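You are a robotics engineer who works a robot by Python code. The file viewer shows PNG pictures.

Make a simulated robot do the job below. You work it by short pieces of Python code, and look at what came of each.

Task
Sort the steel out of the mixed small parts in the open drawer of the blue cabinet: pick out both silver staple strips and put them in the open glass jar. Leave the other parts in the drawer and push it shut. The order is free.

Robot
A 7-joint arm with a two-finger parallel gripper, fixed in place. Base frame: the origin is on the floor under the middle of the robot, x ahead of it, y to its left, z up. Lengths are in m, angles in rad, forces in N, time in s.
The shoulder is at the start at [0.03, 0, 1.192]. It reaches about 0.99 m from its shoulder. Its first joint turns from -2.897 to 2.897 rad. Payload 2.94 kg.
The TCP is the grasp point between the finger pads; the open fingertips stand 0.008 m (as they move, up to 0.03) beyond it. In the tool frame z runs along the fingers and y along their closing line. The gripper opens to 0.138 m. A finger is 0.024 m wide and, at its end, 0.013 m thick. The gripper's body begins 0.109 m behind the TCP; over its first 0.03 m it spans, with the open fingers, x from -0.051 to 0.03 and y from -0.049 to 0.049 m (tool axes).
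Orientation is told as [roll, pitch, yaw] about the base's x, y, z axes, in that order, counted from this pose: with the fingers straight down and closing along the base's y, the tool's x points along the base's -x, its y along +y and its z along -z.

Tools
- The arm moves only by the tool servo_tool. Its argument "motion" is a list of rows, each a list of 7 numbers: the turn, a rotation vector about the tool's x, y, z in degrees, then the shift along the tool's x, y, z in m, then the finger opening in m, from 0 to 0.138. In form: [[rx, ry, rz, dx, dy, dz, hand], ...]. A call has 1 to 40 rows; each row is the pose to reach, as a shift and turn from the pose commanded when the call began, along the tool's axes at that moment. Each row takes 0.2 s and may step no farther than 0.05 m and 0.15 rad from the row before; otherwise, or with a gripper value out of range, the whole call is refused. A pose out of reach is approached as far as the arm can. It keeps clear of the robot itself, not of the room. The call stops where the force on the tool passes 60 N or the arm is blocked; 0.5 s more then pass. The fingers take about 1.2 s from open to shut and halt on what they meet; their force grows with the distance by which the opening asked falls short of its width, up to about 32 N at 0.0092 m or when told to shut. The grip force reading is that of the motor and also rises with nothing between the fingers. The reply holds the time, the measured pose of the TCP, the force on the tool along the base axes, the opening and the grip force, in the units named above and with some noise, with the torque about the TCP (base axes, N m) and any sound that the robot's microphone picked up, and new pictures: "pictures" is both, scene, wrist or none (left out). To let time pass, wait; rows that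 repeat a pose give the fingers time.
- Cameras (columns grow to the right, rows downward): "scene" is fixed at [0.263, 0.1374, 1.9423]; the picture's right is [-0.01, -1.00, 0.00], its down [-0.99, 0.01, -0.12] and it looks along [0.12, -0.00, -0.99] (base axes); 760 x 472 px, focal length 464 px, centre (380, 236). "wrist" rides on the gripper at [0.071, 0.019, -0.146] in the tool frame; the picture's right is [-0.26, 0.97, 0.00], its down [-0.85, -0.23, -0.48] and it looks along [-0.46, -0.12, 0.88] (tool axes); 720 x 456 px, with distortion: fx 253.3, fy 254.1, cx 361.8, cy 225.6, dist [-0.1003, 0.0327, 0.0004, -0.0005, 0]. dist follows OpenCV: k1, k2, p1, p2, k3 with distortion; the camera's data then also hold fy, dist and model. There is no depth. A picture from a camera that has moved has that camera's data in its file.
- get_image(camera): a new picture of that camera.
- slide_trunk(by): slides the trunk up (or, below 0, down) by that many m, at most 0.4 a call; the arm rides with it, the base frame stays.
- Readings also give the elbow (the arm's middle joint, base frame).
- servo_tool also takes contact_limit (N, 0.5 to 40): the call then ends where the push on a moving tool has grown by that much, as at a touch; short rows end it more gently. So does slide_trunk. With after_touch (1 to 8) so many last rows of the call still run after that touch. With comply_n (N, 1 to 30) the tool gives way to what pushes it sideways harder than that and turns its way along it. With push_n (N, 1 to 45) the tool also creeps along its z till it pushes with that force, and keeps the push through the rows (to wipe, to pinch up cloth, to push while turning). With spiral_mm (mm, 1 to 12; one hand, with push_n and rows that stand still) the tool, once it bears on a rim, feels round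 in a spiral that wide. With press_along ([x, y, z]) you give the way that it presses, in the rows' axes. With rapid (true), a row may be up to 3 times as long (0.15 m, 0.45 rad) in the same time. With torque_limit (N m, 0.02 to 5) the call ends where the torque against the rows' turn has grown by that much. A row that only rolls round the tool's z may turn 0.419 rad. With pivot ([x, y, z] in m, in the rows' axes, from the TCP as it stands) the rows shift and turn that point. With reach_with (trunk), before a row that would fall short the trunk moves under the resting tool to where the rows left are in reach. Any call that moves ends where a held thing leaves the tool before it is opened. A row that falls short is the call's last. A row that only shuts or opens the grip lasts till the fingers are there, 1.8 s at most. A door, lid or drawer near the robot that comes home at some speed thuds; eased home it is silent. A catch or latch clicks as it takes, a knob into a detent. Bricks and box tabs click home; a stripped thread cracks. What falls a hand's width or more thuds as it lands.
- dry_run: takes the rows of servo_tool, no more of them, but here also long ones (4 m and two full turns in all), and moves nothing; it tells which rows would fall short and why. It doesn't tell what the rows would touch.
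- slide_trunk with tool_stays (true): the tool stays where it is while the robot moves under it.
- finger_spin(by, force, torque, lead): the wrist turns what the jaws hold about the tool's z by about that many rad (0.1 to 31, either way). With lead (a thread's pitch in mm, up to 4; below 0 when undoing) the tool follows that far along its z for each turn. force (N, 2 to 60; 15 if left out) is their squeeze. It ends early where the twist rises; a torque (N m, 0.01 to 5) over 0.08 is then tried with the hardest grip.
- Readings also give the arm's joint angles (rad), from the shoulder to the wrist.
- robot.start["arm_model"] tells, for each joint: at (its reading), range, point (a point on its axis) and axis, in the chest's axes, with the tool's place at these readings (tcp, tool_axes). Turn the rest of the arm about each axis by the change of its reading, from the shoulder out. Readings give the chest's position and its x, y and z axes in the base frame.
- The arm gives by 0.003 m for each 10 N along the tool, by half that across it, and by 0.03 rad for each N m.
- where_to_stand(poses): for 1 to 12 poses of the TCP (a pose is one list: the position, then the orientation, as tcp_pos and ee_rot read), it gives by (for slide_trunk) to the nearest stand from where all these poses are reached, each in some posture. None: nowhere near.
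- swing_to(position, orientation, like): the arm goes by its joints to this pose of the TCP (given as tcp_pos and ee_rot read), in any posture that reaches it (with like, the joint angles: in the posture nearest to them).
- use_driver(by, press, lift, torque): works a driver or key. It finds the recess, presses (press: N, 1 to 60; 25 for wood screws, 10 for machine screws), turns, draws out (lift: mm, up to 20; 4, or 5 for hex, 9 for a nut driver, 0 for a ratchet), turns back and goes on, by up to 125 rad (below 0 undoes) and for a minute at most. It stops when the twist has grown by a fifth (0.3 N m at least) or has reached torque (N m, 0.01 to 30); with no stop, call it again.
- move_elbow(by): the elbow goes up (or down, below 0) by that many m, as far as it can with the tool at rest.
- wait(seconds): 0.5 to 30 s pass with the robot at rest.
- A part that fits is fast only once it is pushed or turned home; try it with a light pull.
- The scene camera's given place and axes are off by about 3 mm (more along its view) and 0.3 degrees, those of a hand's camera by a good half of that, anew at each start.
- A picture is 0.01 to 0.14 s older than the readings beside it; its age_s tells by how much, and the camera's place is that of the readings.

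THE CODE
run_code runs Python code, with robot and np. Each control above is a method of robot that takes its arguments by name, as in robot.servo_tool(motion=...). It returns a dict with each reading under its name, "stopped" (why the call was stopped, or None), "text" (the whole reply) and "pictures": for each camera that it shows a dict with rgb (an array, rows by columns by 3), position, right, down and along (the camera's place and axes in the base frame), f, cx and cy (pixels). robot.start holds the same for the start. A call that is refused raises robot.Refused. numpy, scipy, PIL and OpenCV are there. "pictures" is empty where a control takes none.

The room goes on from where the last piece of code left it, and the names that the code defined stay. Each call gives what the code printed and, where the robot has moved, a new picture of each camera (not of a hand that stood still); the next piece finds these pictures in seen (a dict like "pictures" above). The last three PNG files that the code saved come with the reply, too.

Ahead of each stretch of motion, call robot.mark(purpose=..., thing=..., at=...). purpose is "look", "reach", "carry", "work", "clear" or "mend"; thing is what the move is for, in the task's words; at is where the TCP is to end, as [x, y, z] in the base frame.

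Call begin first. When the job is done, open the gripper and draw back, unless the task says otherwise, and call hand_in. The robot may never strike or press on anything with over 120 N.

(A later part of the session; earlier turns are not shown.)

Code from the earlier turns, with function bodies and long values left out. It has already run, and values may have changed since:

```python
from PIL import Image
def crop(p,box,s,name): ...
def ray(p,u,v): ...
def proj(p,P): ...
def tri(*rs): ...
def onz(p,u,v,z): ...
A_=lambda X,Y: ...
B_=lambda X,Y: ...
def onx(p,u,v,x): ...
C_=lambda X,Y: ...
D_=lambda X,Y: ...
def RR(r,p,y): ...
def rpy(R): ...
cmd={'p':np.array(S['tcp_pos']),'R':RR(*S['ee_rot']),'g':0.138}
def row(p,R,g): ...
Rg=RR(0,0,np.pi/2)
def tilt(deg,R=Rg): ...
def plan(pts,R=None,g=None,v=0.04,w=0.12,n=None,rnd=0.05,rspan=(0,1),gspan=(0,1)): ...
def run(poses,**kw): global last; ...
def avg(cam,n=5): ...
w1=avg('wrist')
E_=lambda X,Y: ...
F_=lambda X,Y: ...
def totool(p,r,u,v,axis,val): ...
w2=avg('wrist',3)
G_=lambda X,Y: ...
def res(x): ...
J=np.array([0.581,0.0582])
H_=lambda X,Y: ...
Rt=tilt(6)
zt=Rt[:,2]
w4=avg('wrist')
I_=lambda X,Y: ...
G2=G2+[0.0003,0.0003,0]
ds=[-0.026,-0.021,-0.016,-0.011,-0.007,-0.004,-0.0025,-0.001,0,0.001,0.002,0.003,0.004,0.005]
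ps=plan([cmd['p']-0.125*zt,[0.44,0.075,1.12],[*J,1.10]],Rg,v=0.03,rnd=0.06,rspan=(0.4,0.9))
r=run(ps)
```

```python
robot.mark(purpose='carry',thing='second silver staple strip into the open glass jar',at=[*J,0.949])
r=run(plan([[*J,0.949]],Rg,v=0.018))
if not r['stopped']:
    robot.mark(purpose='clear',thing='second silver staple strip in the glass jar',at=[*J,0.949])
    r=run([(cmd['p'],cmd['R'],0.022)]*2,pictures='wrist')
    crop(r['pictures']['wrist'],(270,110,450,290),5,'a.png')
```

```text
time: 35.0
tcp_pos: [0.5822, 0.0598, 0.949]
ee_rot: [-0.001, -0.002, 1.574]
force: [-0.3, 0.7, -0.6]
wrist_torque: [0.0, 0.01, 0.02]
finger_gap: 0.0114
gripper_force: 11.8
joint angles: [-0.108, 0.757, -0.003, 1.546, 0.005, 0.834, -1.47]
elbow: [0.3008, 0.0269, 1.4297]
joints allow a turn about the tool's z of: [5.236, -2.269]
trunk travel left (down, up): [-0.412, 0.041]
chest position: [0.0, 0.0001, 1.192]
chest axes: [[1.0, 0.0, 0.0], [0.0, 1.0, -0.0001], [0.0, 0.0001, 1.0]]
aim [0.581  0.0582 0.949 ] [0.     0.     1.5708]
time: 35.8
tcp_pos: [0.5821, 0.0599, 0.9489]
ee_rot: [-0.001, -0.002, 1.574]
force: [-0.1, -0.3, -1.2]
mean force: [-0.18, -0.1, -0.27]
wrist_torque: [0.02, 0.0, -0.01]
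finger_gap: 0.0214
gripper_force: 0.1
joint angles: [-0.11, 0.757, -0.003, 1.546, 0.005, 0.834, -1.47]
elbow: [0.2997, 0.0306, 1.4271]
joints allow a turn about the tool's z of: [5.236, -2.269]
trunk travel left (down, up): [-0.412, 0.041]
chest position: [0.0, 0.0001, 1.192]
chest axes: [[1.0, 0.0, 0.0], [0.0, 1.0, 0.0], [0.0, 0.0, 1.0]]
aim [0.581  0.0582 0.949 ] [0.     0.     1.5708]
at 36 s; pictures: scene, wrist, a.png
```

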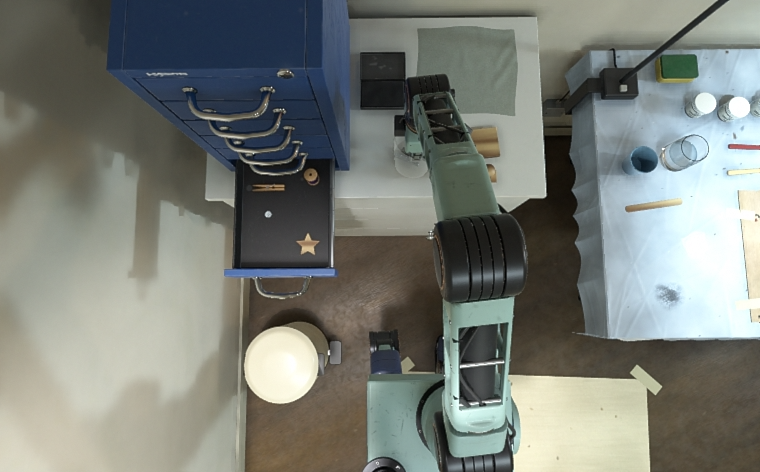

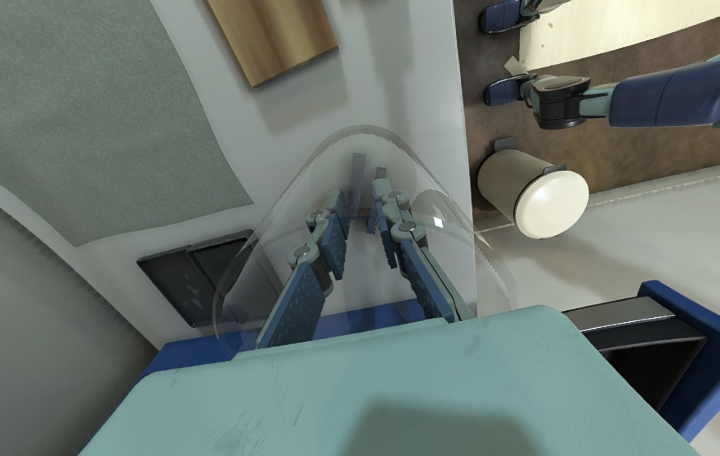

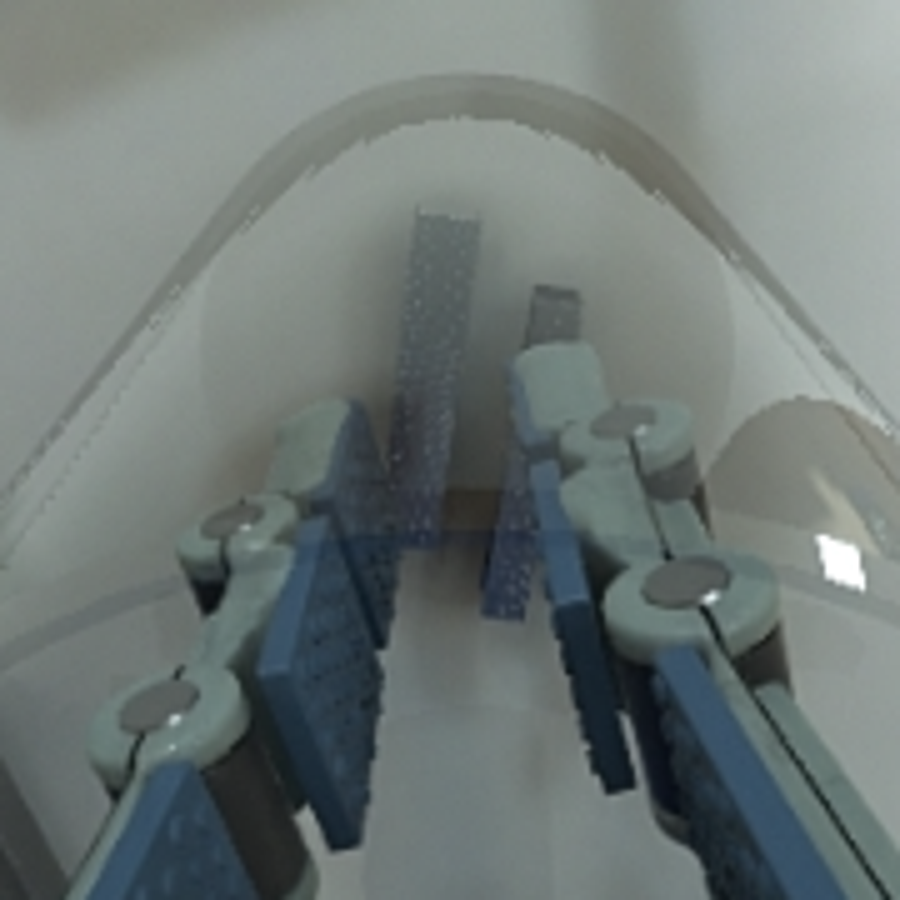

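```python
from PIL import ImageDraw
ims=[]
for p,box in ((w1,(430,10,560,210)),(w2,(470,0,600,200)),(w4,(550,90,680,290))):
    im=Image.fromarray(p['rgb']).crop(box).resize((390,600),Image.BICUBIC);d=ImageDraw.Draw(im)
    for z,c in ((0.928,'red'),(0.938,'lime'),(0.948,'blue')):
        u=(proj(p,[0.260,0.349,z])+.5-box[:2])*3;d.ellipse([u[0]-2,u[1]-2,u[0]+2,u[1]+2],fill=c)
    ims.append(np.array(im))
Image.fromarray(np.hstack(ims)).save('a.png')
Rp=tilt(30)
P0=np.array([0.217,0.349,0.941])
ps=plan([[*J,1.13],[0.42,0.09,1.125],[0.21,0.349,1.06],P0],Rp,0.0,v=0.038,rnd=0.055,rspan=(0.3,0.85),gspan=(0.3,0.5))
print(len(ps))
print(robot.dry_run(motion=[row(*q) for q in ps]+[row([x,0.349,0.941],Rp,0) for x in (0.26,0.3,0.35,0.4,0.45,0.495)])['text'])
```

```text
27
would fall short: row 19, 20, 21, 22, 23, 24, 25, 26, 27, 28, 29, 30, 31, 32, 33 (row 19: the arm would meet the robot's body; short by 0.024 m and 0.035 rad; another posture of the arm reaches the last pose; with reach_with the robot looks for a place from which the rows are in reach)
at 36 s; pictures: scene, wrist, a.png
```

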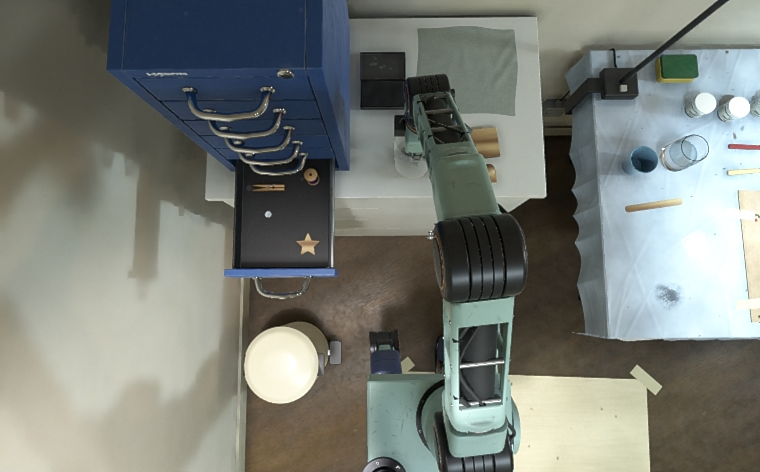

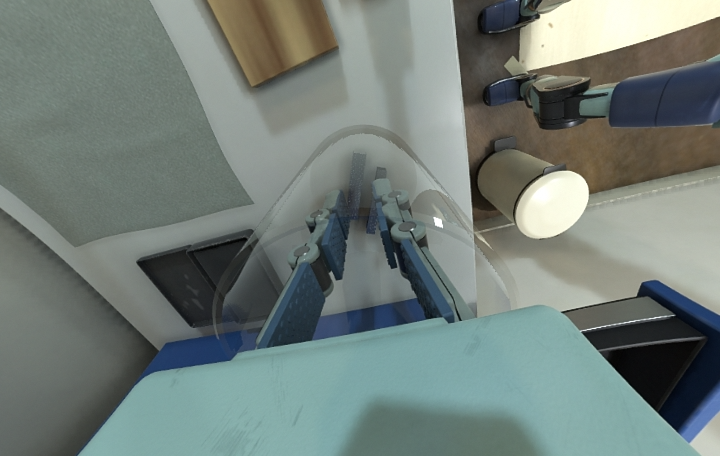

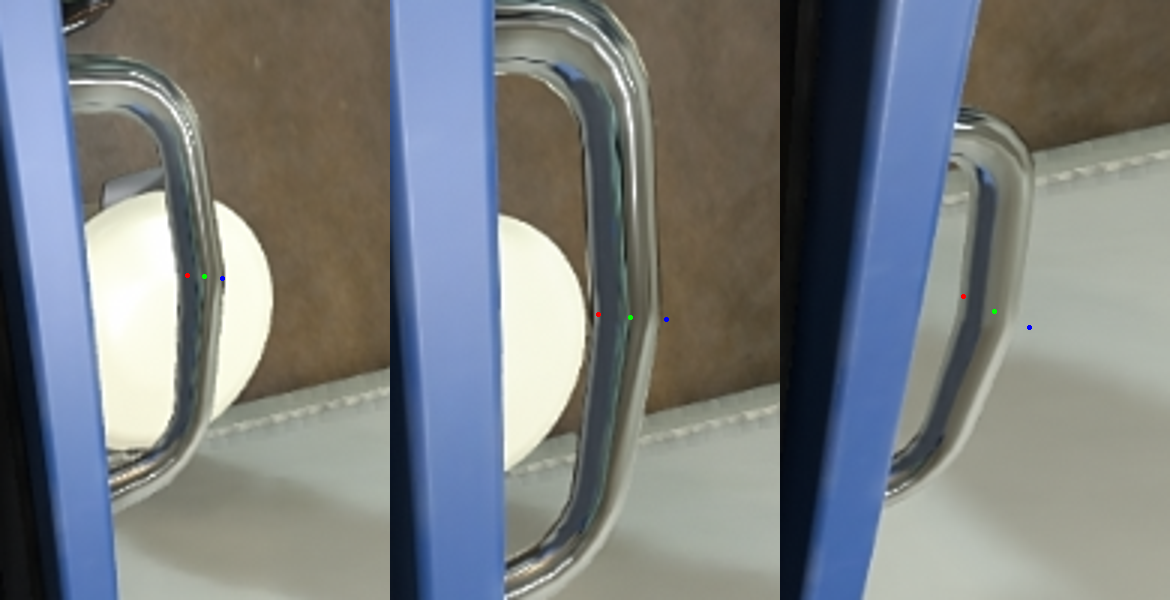

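```python
Hc=np.array([0.260,0.349,0.936])
def pushpose(s,deg):
    t=np.radians(deg);z=np.array([np.sin(t),0,-np.cos(t)]);n=np.array([np.cos(t),0,np.sin(t)])
    return Hc+[s,0,0]-n*0.019-z*0.014,tilt(deg),0.0
print(ps[18][0])
for d0,d1 in ((28,28),(24,24),(18,26),(10,26),(0,26)):
    P0,Rp,_=pushpose(-0.02,d0)
    ps=plan([[*J,1.13],[0.45,0.09,1.125],[0.33,0.32,1.08],[P0[0],0.349,1.03],P0],Rp,0.0,v=0.038,rnd=0.055,rspan=(0.55,0.95),gspan=(0.3,0.5))
    print(d0,d1,len(ps),robot.dry_run(motion=[row(*q) for q in ps]+[row(*pushpose(s,d0+(d1-d0)*min(1,s/0.2))) for s in np.linspace(0,0.255,10)])['text'])
```

```text
[0.2625 0.2843 1.0762]
28 28 26 every row is in reach
24 24 26 every row is in reach
18 26 26 every row is in reach
10 26 26 every row is in reach
0 26 26 every row is in reach
at 36 s; pictures: scene, wrist
```

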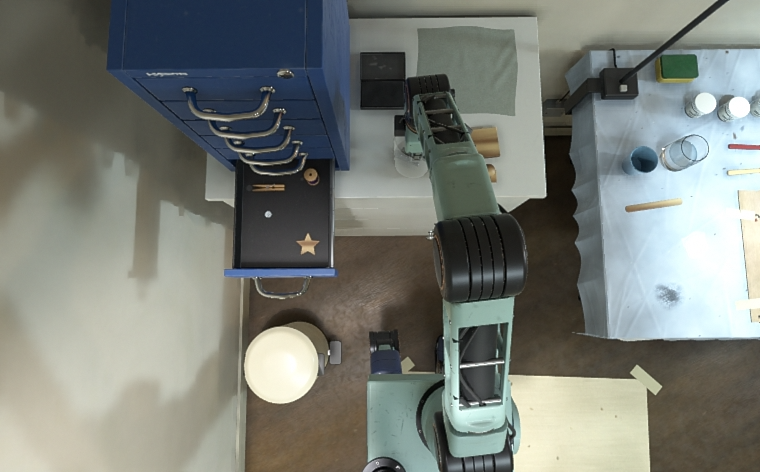

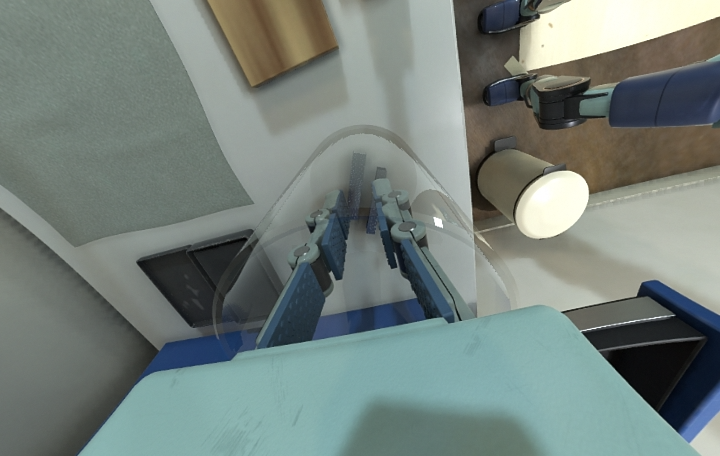

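```python
P0,Rp,_=pushpose(-0.02,24)
robot.mark(purpose='reach',thing='handle of the open drawer',at=list(P0))
ps=plan([[*J,1.13],[0.45,0.09,1.125],[0.33,0.32,1.08],[P0[0],0.349,1.03],P0],Rp,0.0,v=0.034,rnd=0.055,rspan=(0.55,0.95),gspan=(0.3,0.5))
r=run(ps)
```

```text
time: 42.0
tcp_pos: [0.2174, 0.3507, 0.9403]
ee_rot: [-0.418, 0.002, 1.574]
force: [0.2, 0.4, -0.1]
wrist_torque: [-0.04, 0.0, 0.02]
finger_gap: 0.0
gripper_force: 25.5
joint angles: [-1.264, 0.468, 0.101, 2.279, -1.03, 0.538, 0.716]
elbow: [0.086, 0.1857, 1.4967]
joints allow a turn about the tool's z of: [2.793, -3.84]
trunk travel left (down, up): [-0.412, 0.041]
chest position: [0.0, 0.0002, 1.1925]
chest axes: [[1.0, 0.0, 0.0], [0.0, 1.0, -0.0001], [0.0, 0.0001, 1.0]]
aim [0.2169 0.349  0.9411] [-0.4189  0.      1.5708]
at 42 s; pictures: scene, wrist
```

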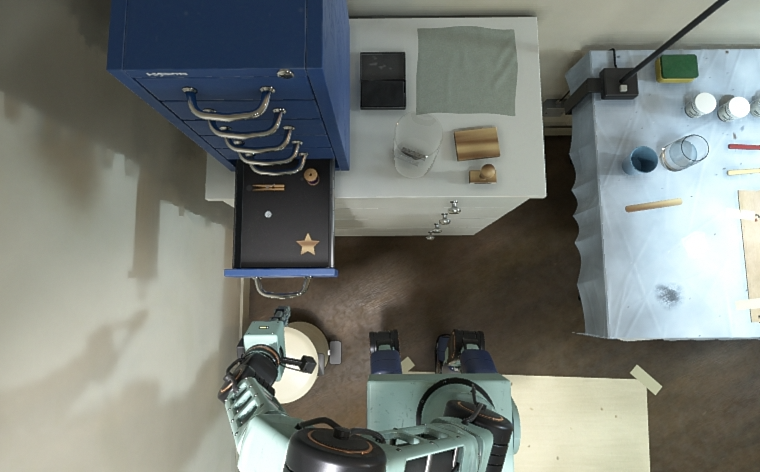

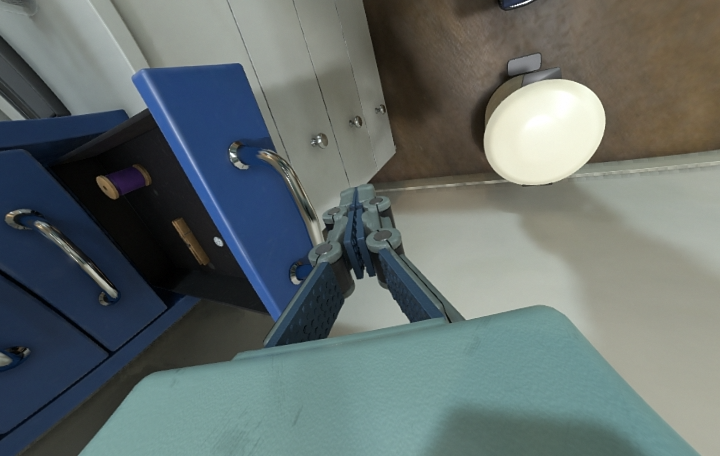

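```python
P1=pushpose(0.256,24)[0]
robot.mark(purpose='work',thing='push the open drawer shut',at=list(pushpose(0.249,24)[0]))
ss=list(np.linspace(-0.012,0.236,26))+list(np.arange(0.239,0.2581,0.002))
r=run([pushpose(s,24) for s in ss],contact_limit=15)
```

```text
time: 55.0
tcp_pos: [0.4874, 0.3508, 0.9391]
ee_rot: [-0.413, 0.002, 1.574]
force: [-2.8, -0.3, -0.8]
wrist_torque: [-0.01, 0.01, 0.02]
finger_gap: 0.0
gripper_force: 25.6
joint angles: [-0.675, 0.696, 0.148, 1.805, -0.88, 0.501, -0.045]
elbow: [0.2277, 0.1667, 1.4474]
joints allow a turn about the tool's z of: [4.712, -3.142]
trunk travel left (down, up): [-0.413, 0.041]
chest position: [-0.0002, 0.0001, 1.1925]
chest axes: [[1.0, 0.0, 0.0003], [0.0, 1.0, 0.0], [-0.0003, 0.0, 1.0]]
heard: click
stopped in row 36: the force on the tool changed by as much as was asked; the commanded pose now lies on the row's line, as far along as the tool got
aim [0.4939 0.349  0.9411] [-0.4189  0.      1.5708]
at 55 s; pictures: scene, wrist
```

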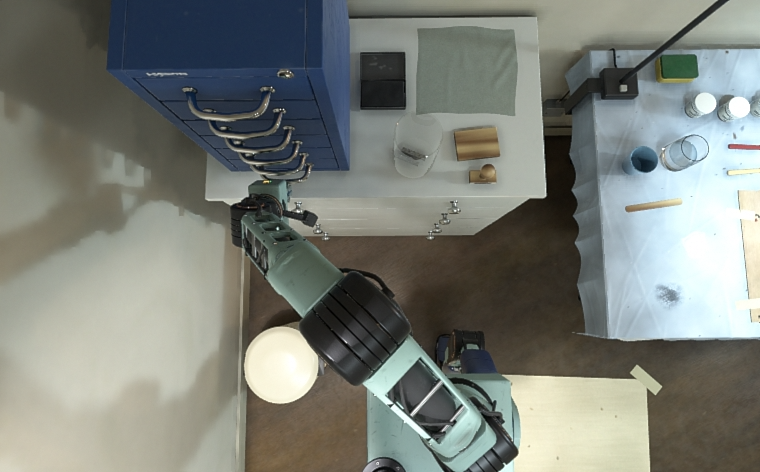

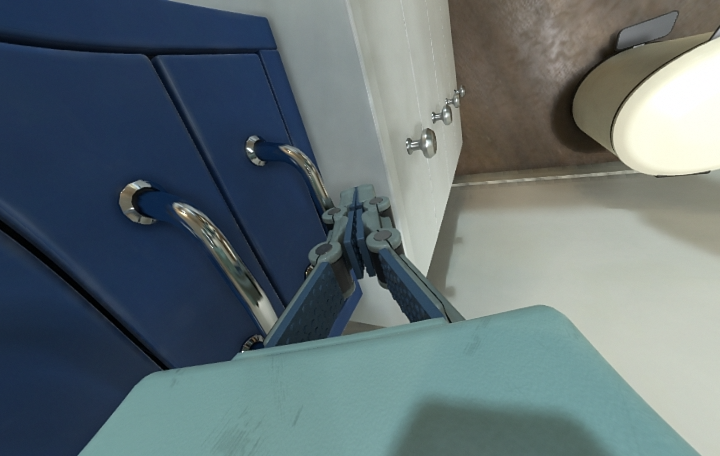

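```python
Pe=[0.33,0.35,1.04]
robot.mark(purpose='clear',thing='shut drawer of the blue cabinet',at=Pe)
r=run(plan([[0.43,0.35,0.955],Pe],None,0.138,v=0.022,gspan=(0.25,1)))
s5=avg('scene');w5=avg('wrist',3)
crop(s5,(200,90,520,220),4,'a.png');crop(s5,(380,105,460,190),10,'b.png')
```

```text
time: 57.8
tcp_pos: [0.329, 0.3488, 1.0395]
ee_rot: [-0.421, 0.001, 1.577]
force: [0.2, -0.5, -1.0]
wrist_torque: [-0.01, 0.04, 0.0]
finger_gap: 0.1376
gripper_force: 0.0
joint angles: [-0.864, 0.305, 0.237, 2.115, -0.756, 0.667, 0.098]
elbow: [0.1156, 0.1109, 1.5249]
joints allow a turn about the tool's z of: [3.665, -3.316]
trunk travel left (down, up): [-0.413, 0.041]
chest position: [0.0, 0.0001, 1.1925]
chest axes: [[1.0, 0.0, 0.0], [0.0, 1.0, 0.0], [0.0, 0.0, 1.0]]
aim [0.33 0.35 1.04] [-0.413  0.002  1.574]
at 58 s; pictures: scene, wrist, a.png, b.png
```

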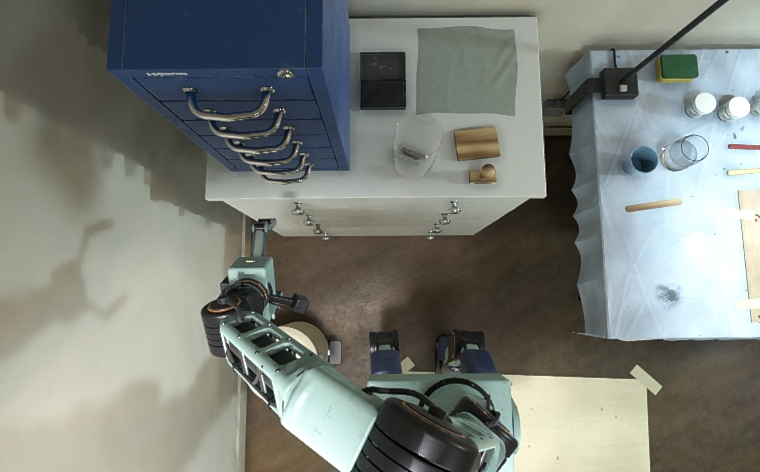

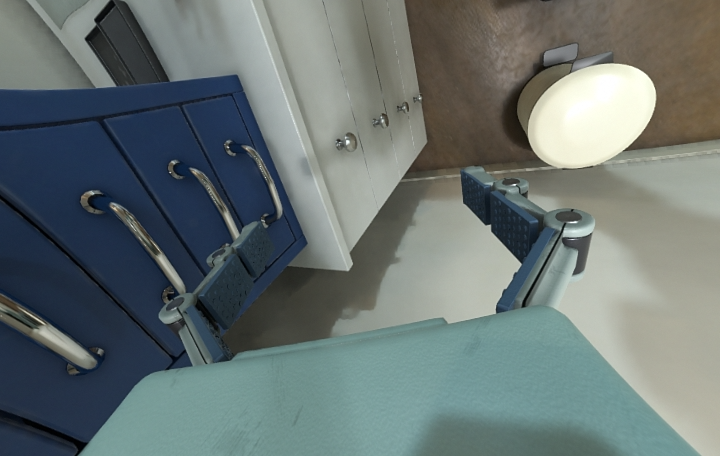

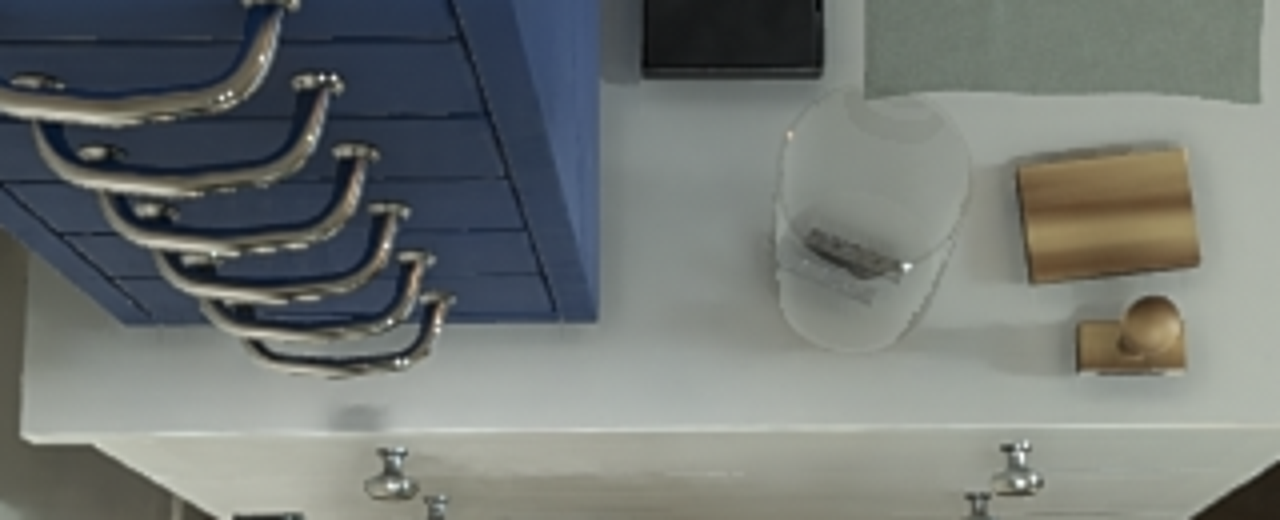

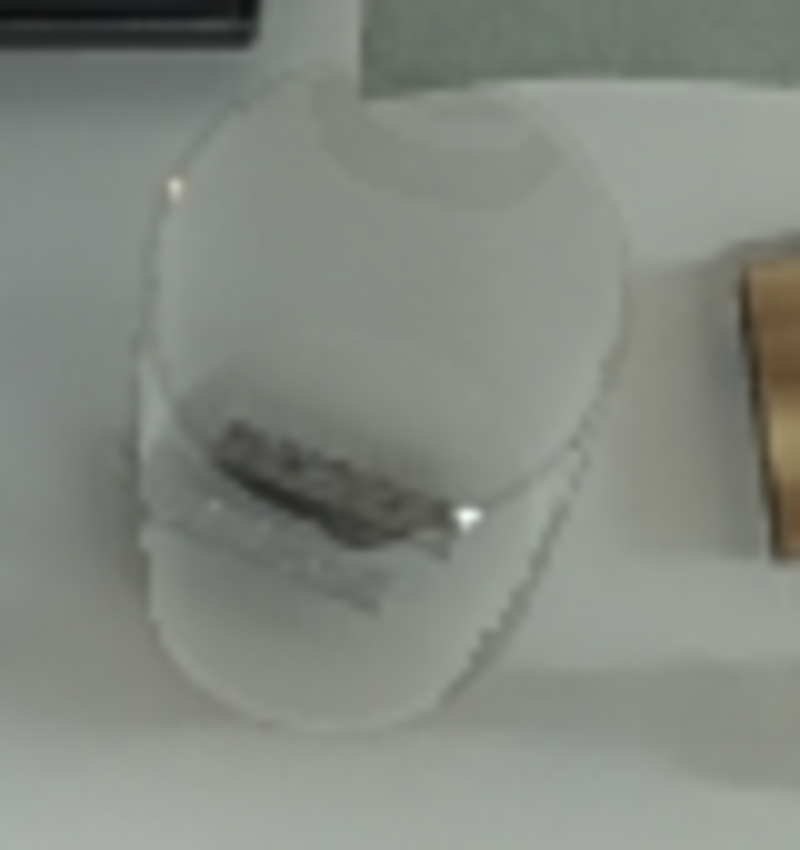

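Request:
hand_in()

```text
Handed in.
```

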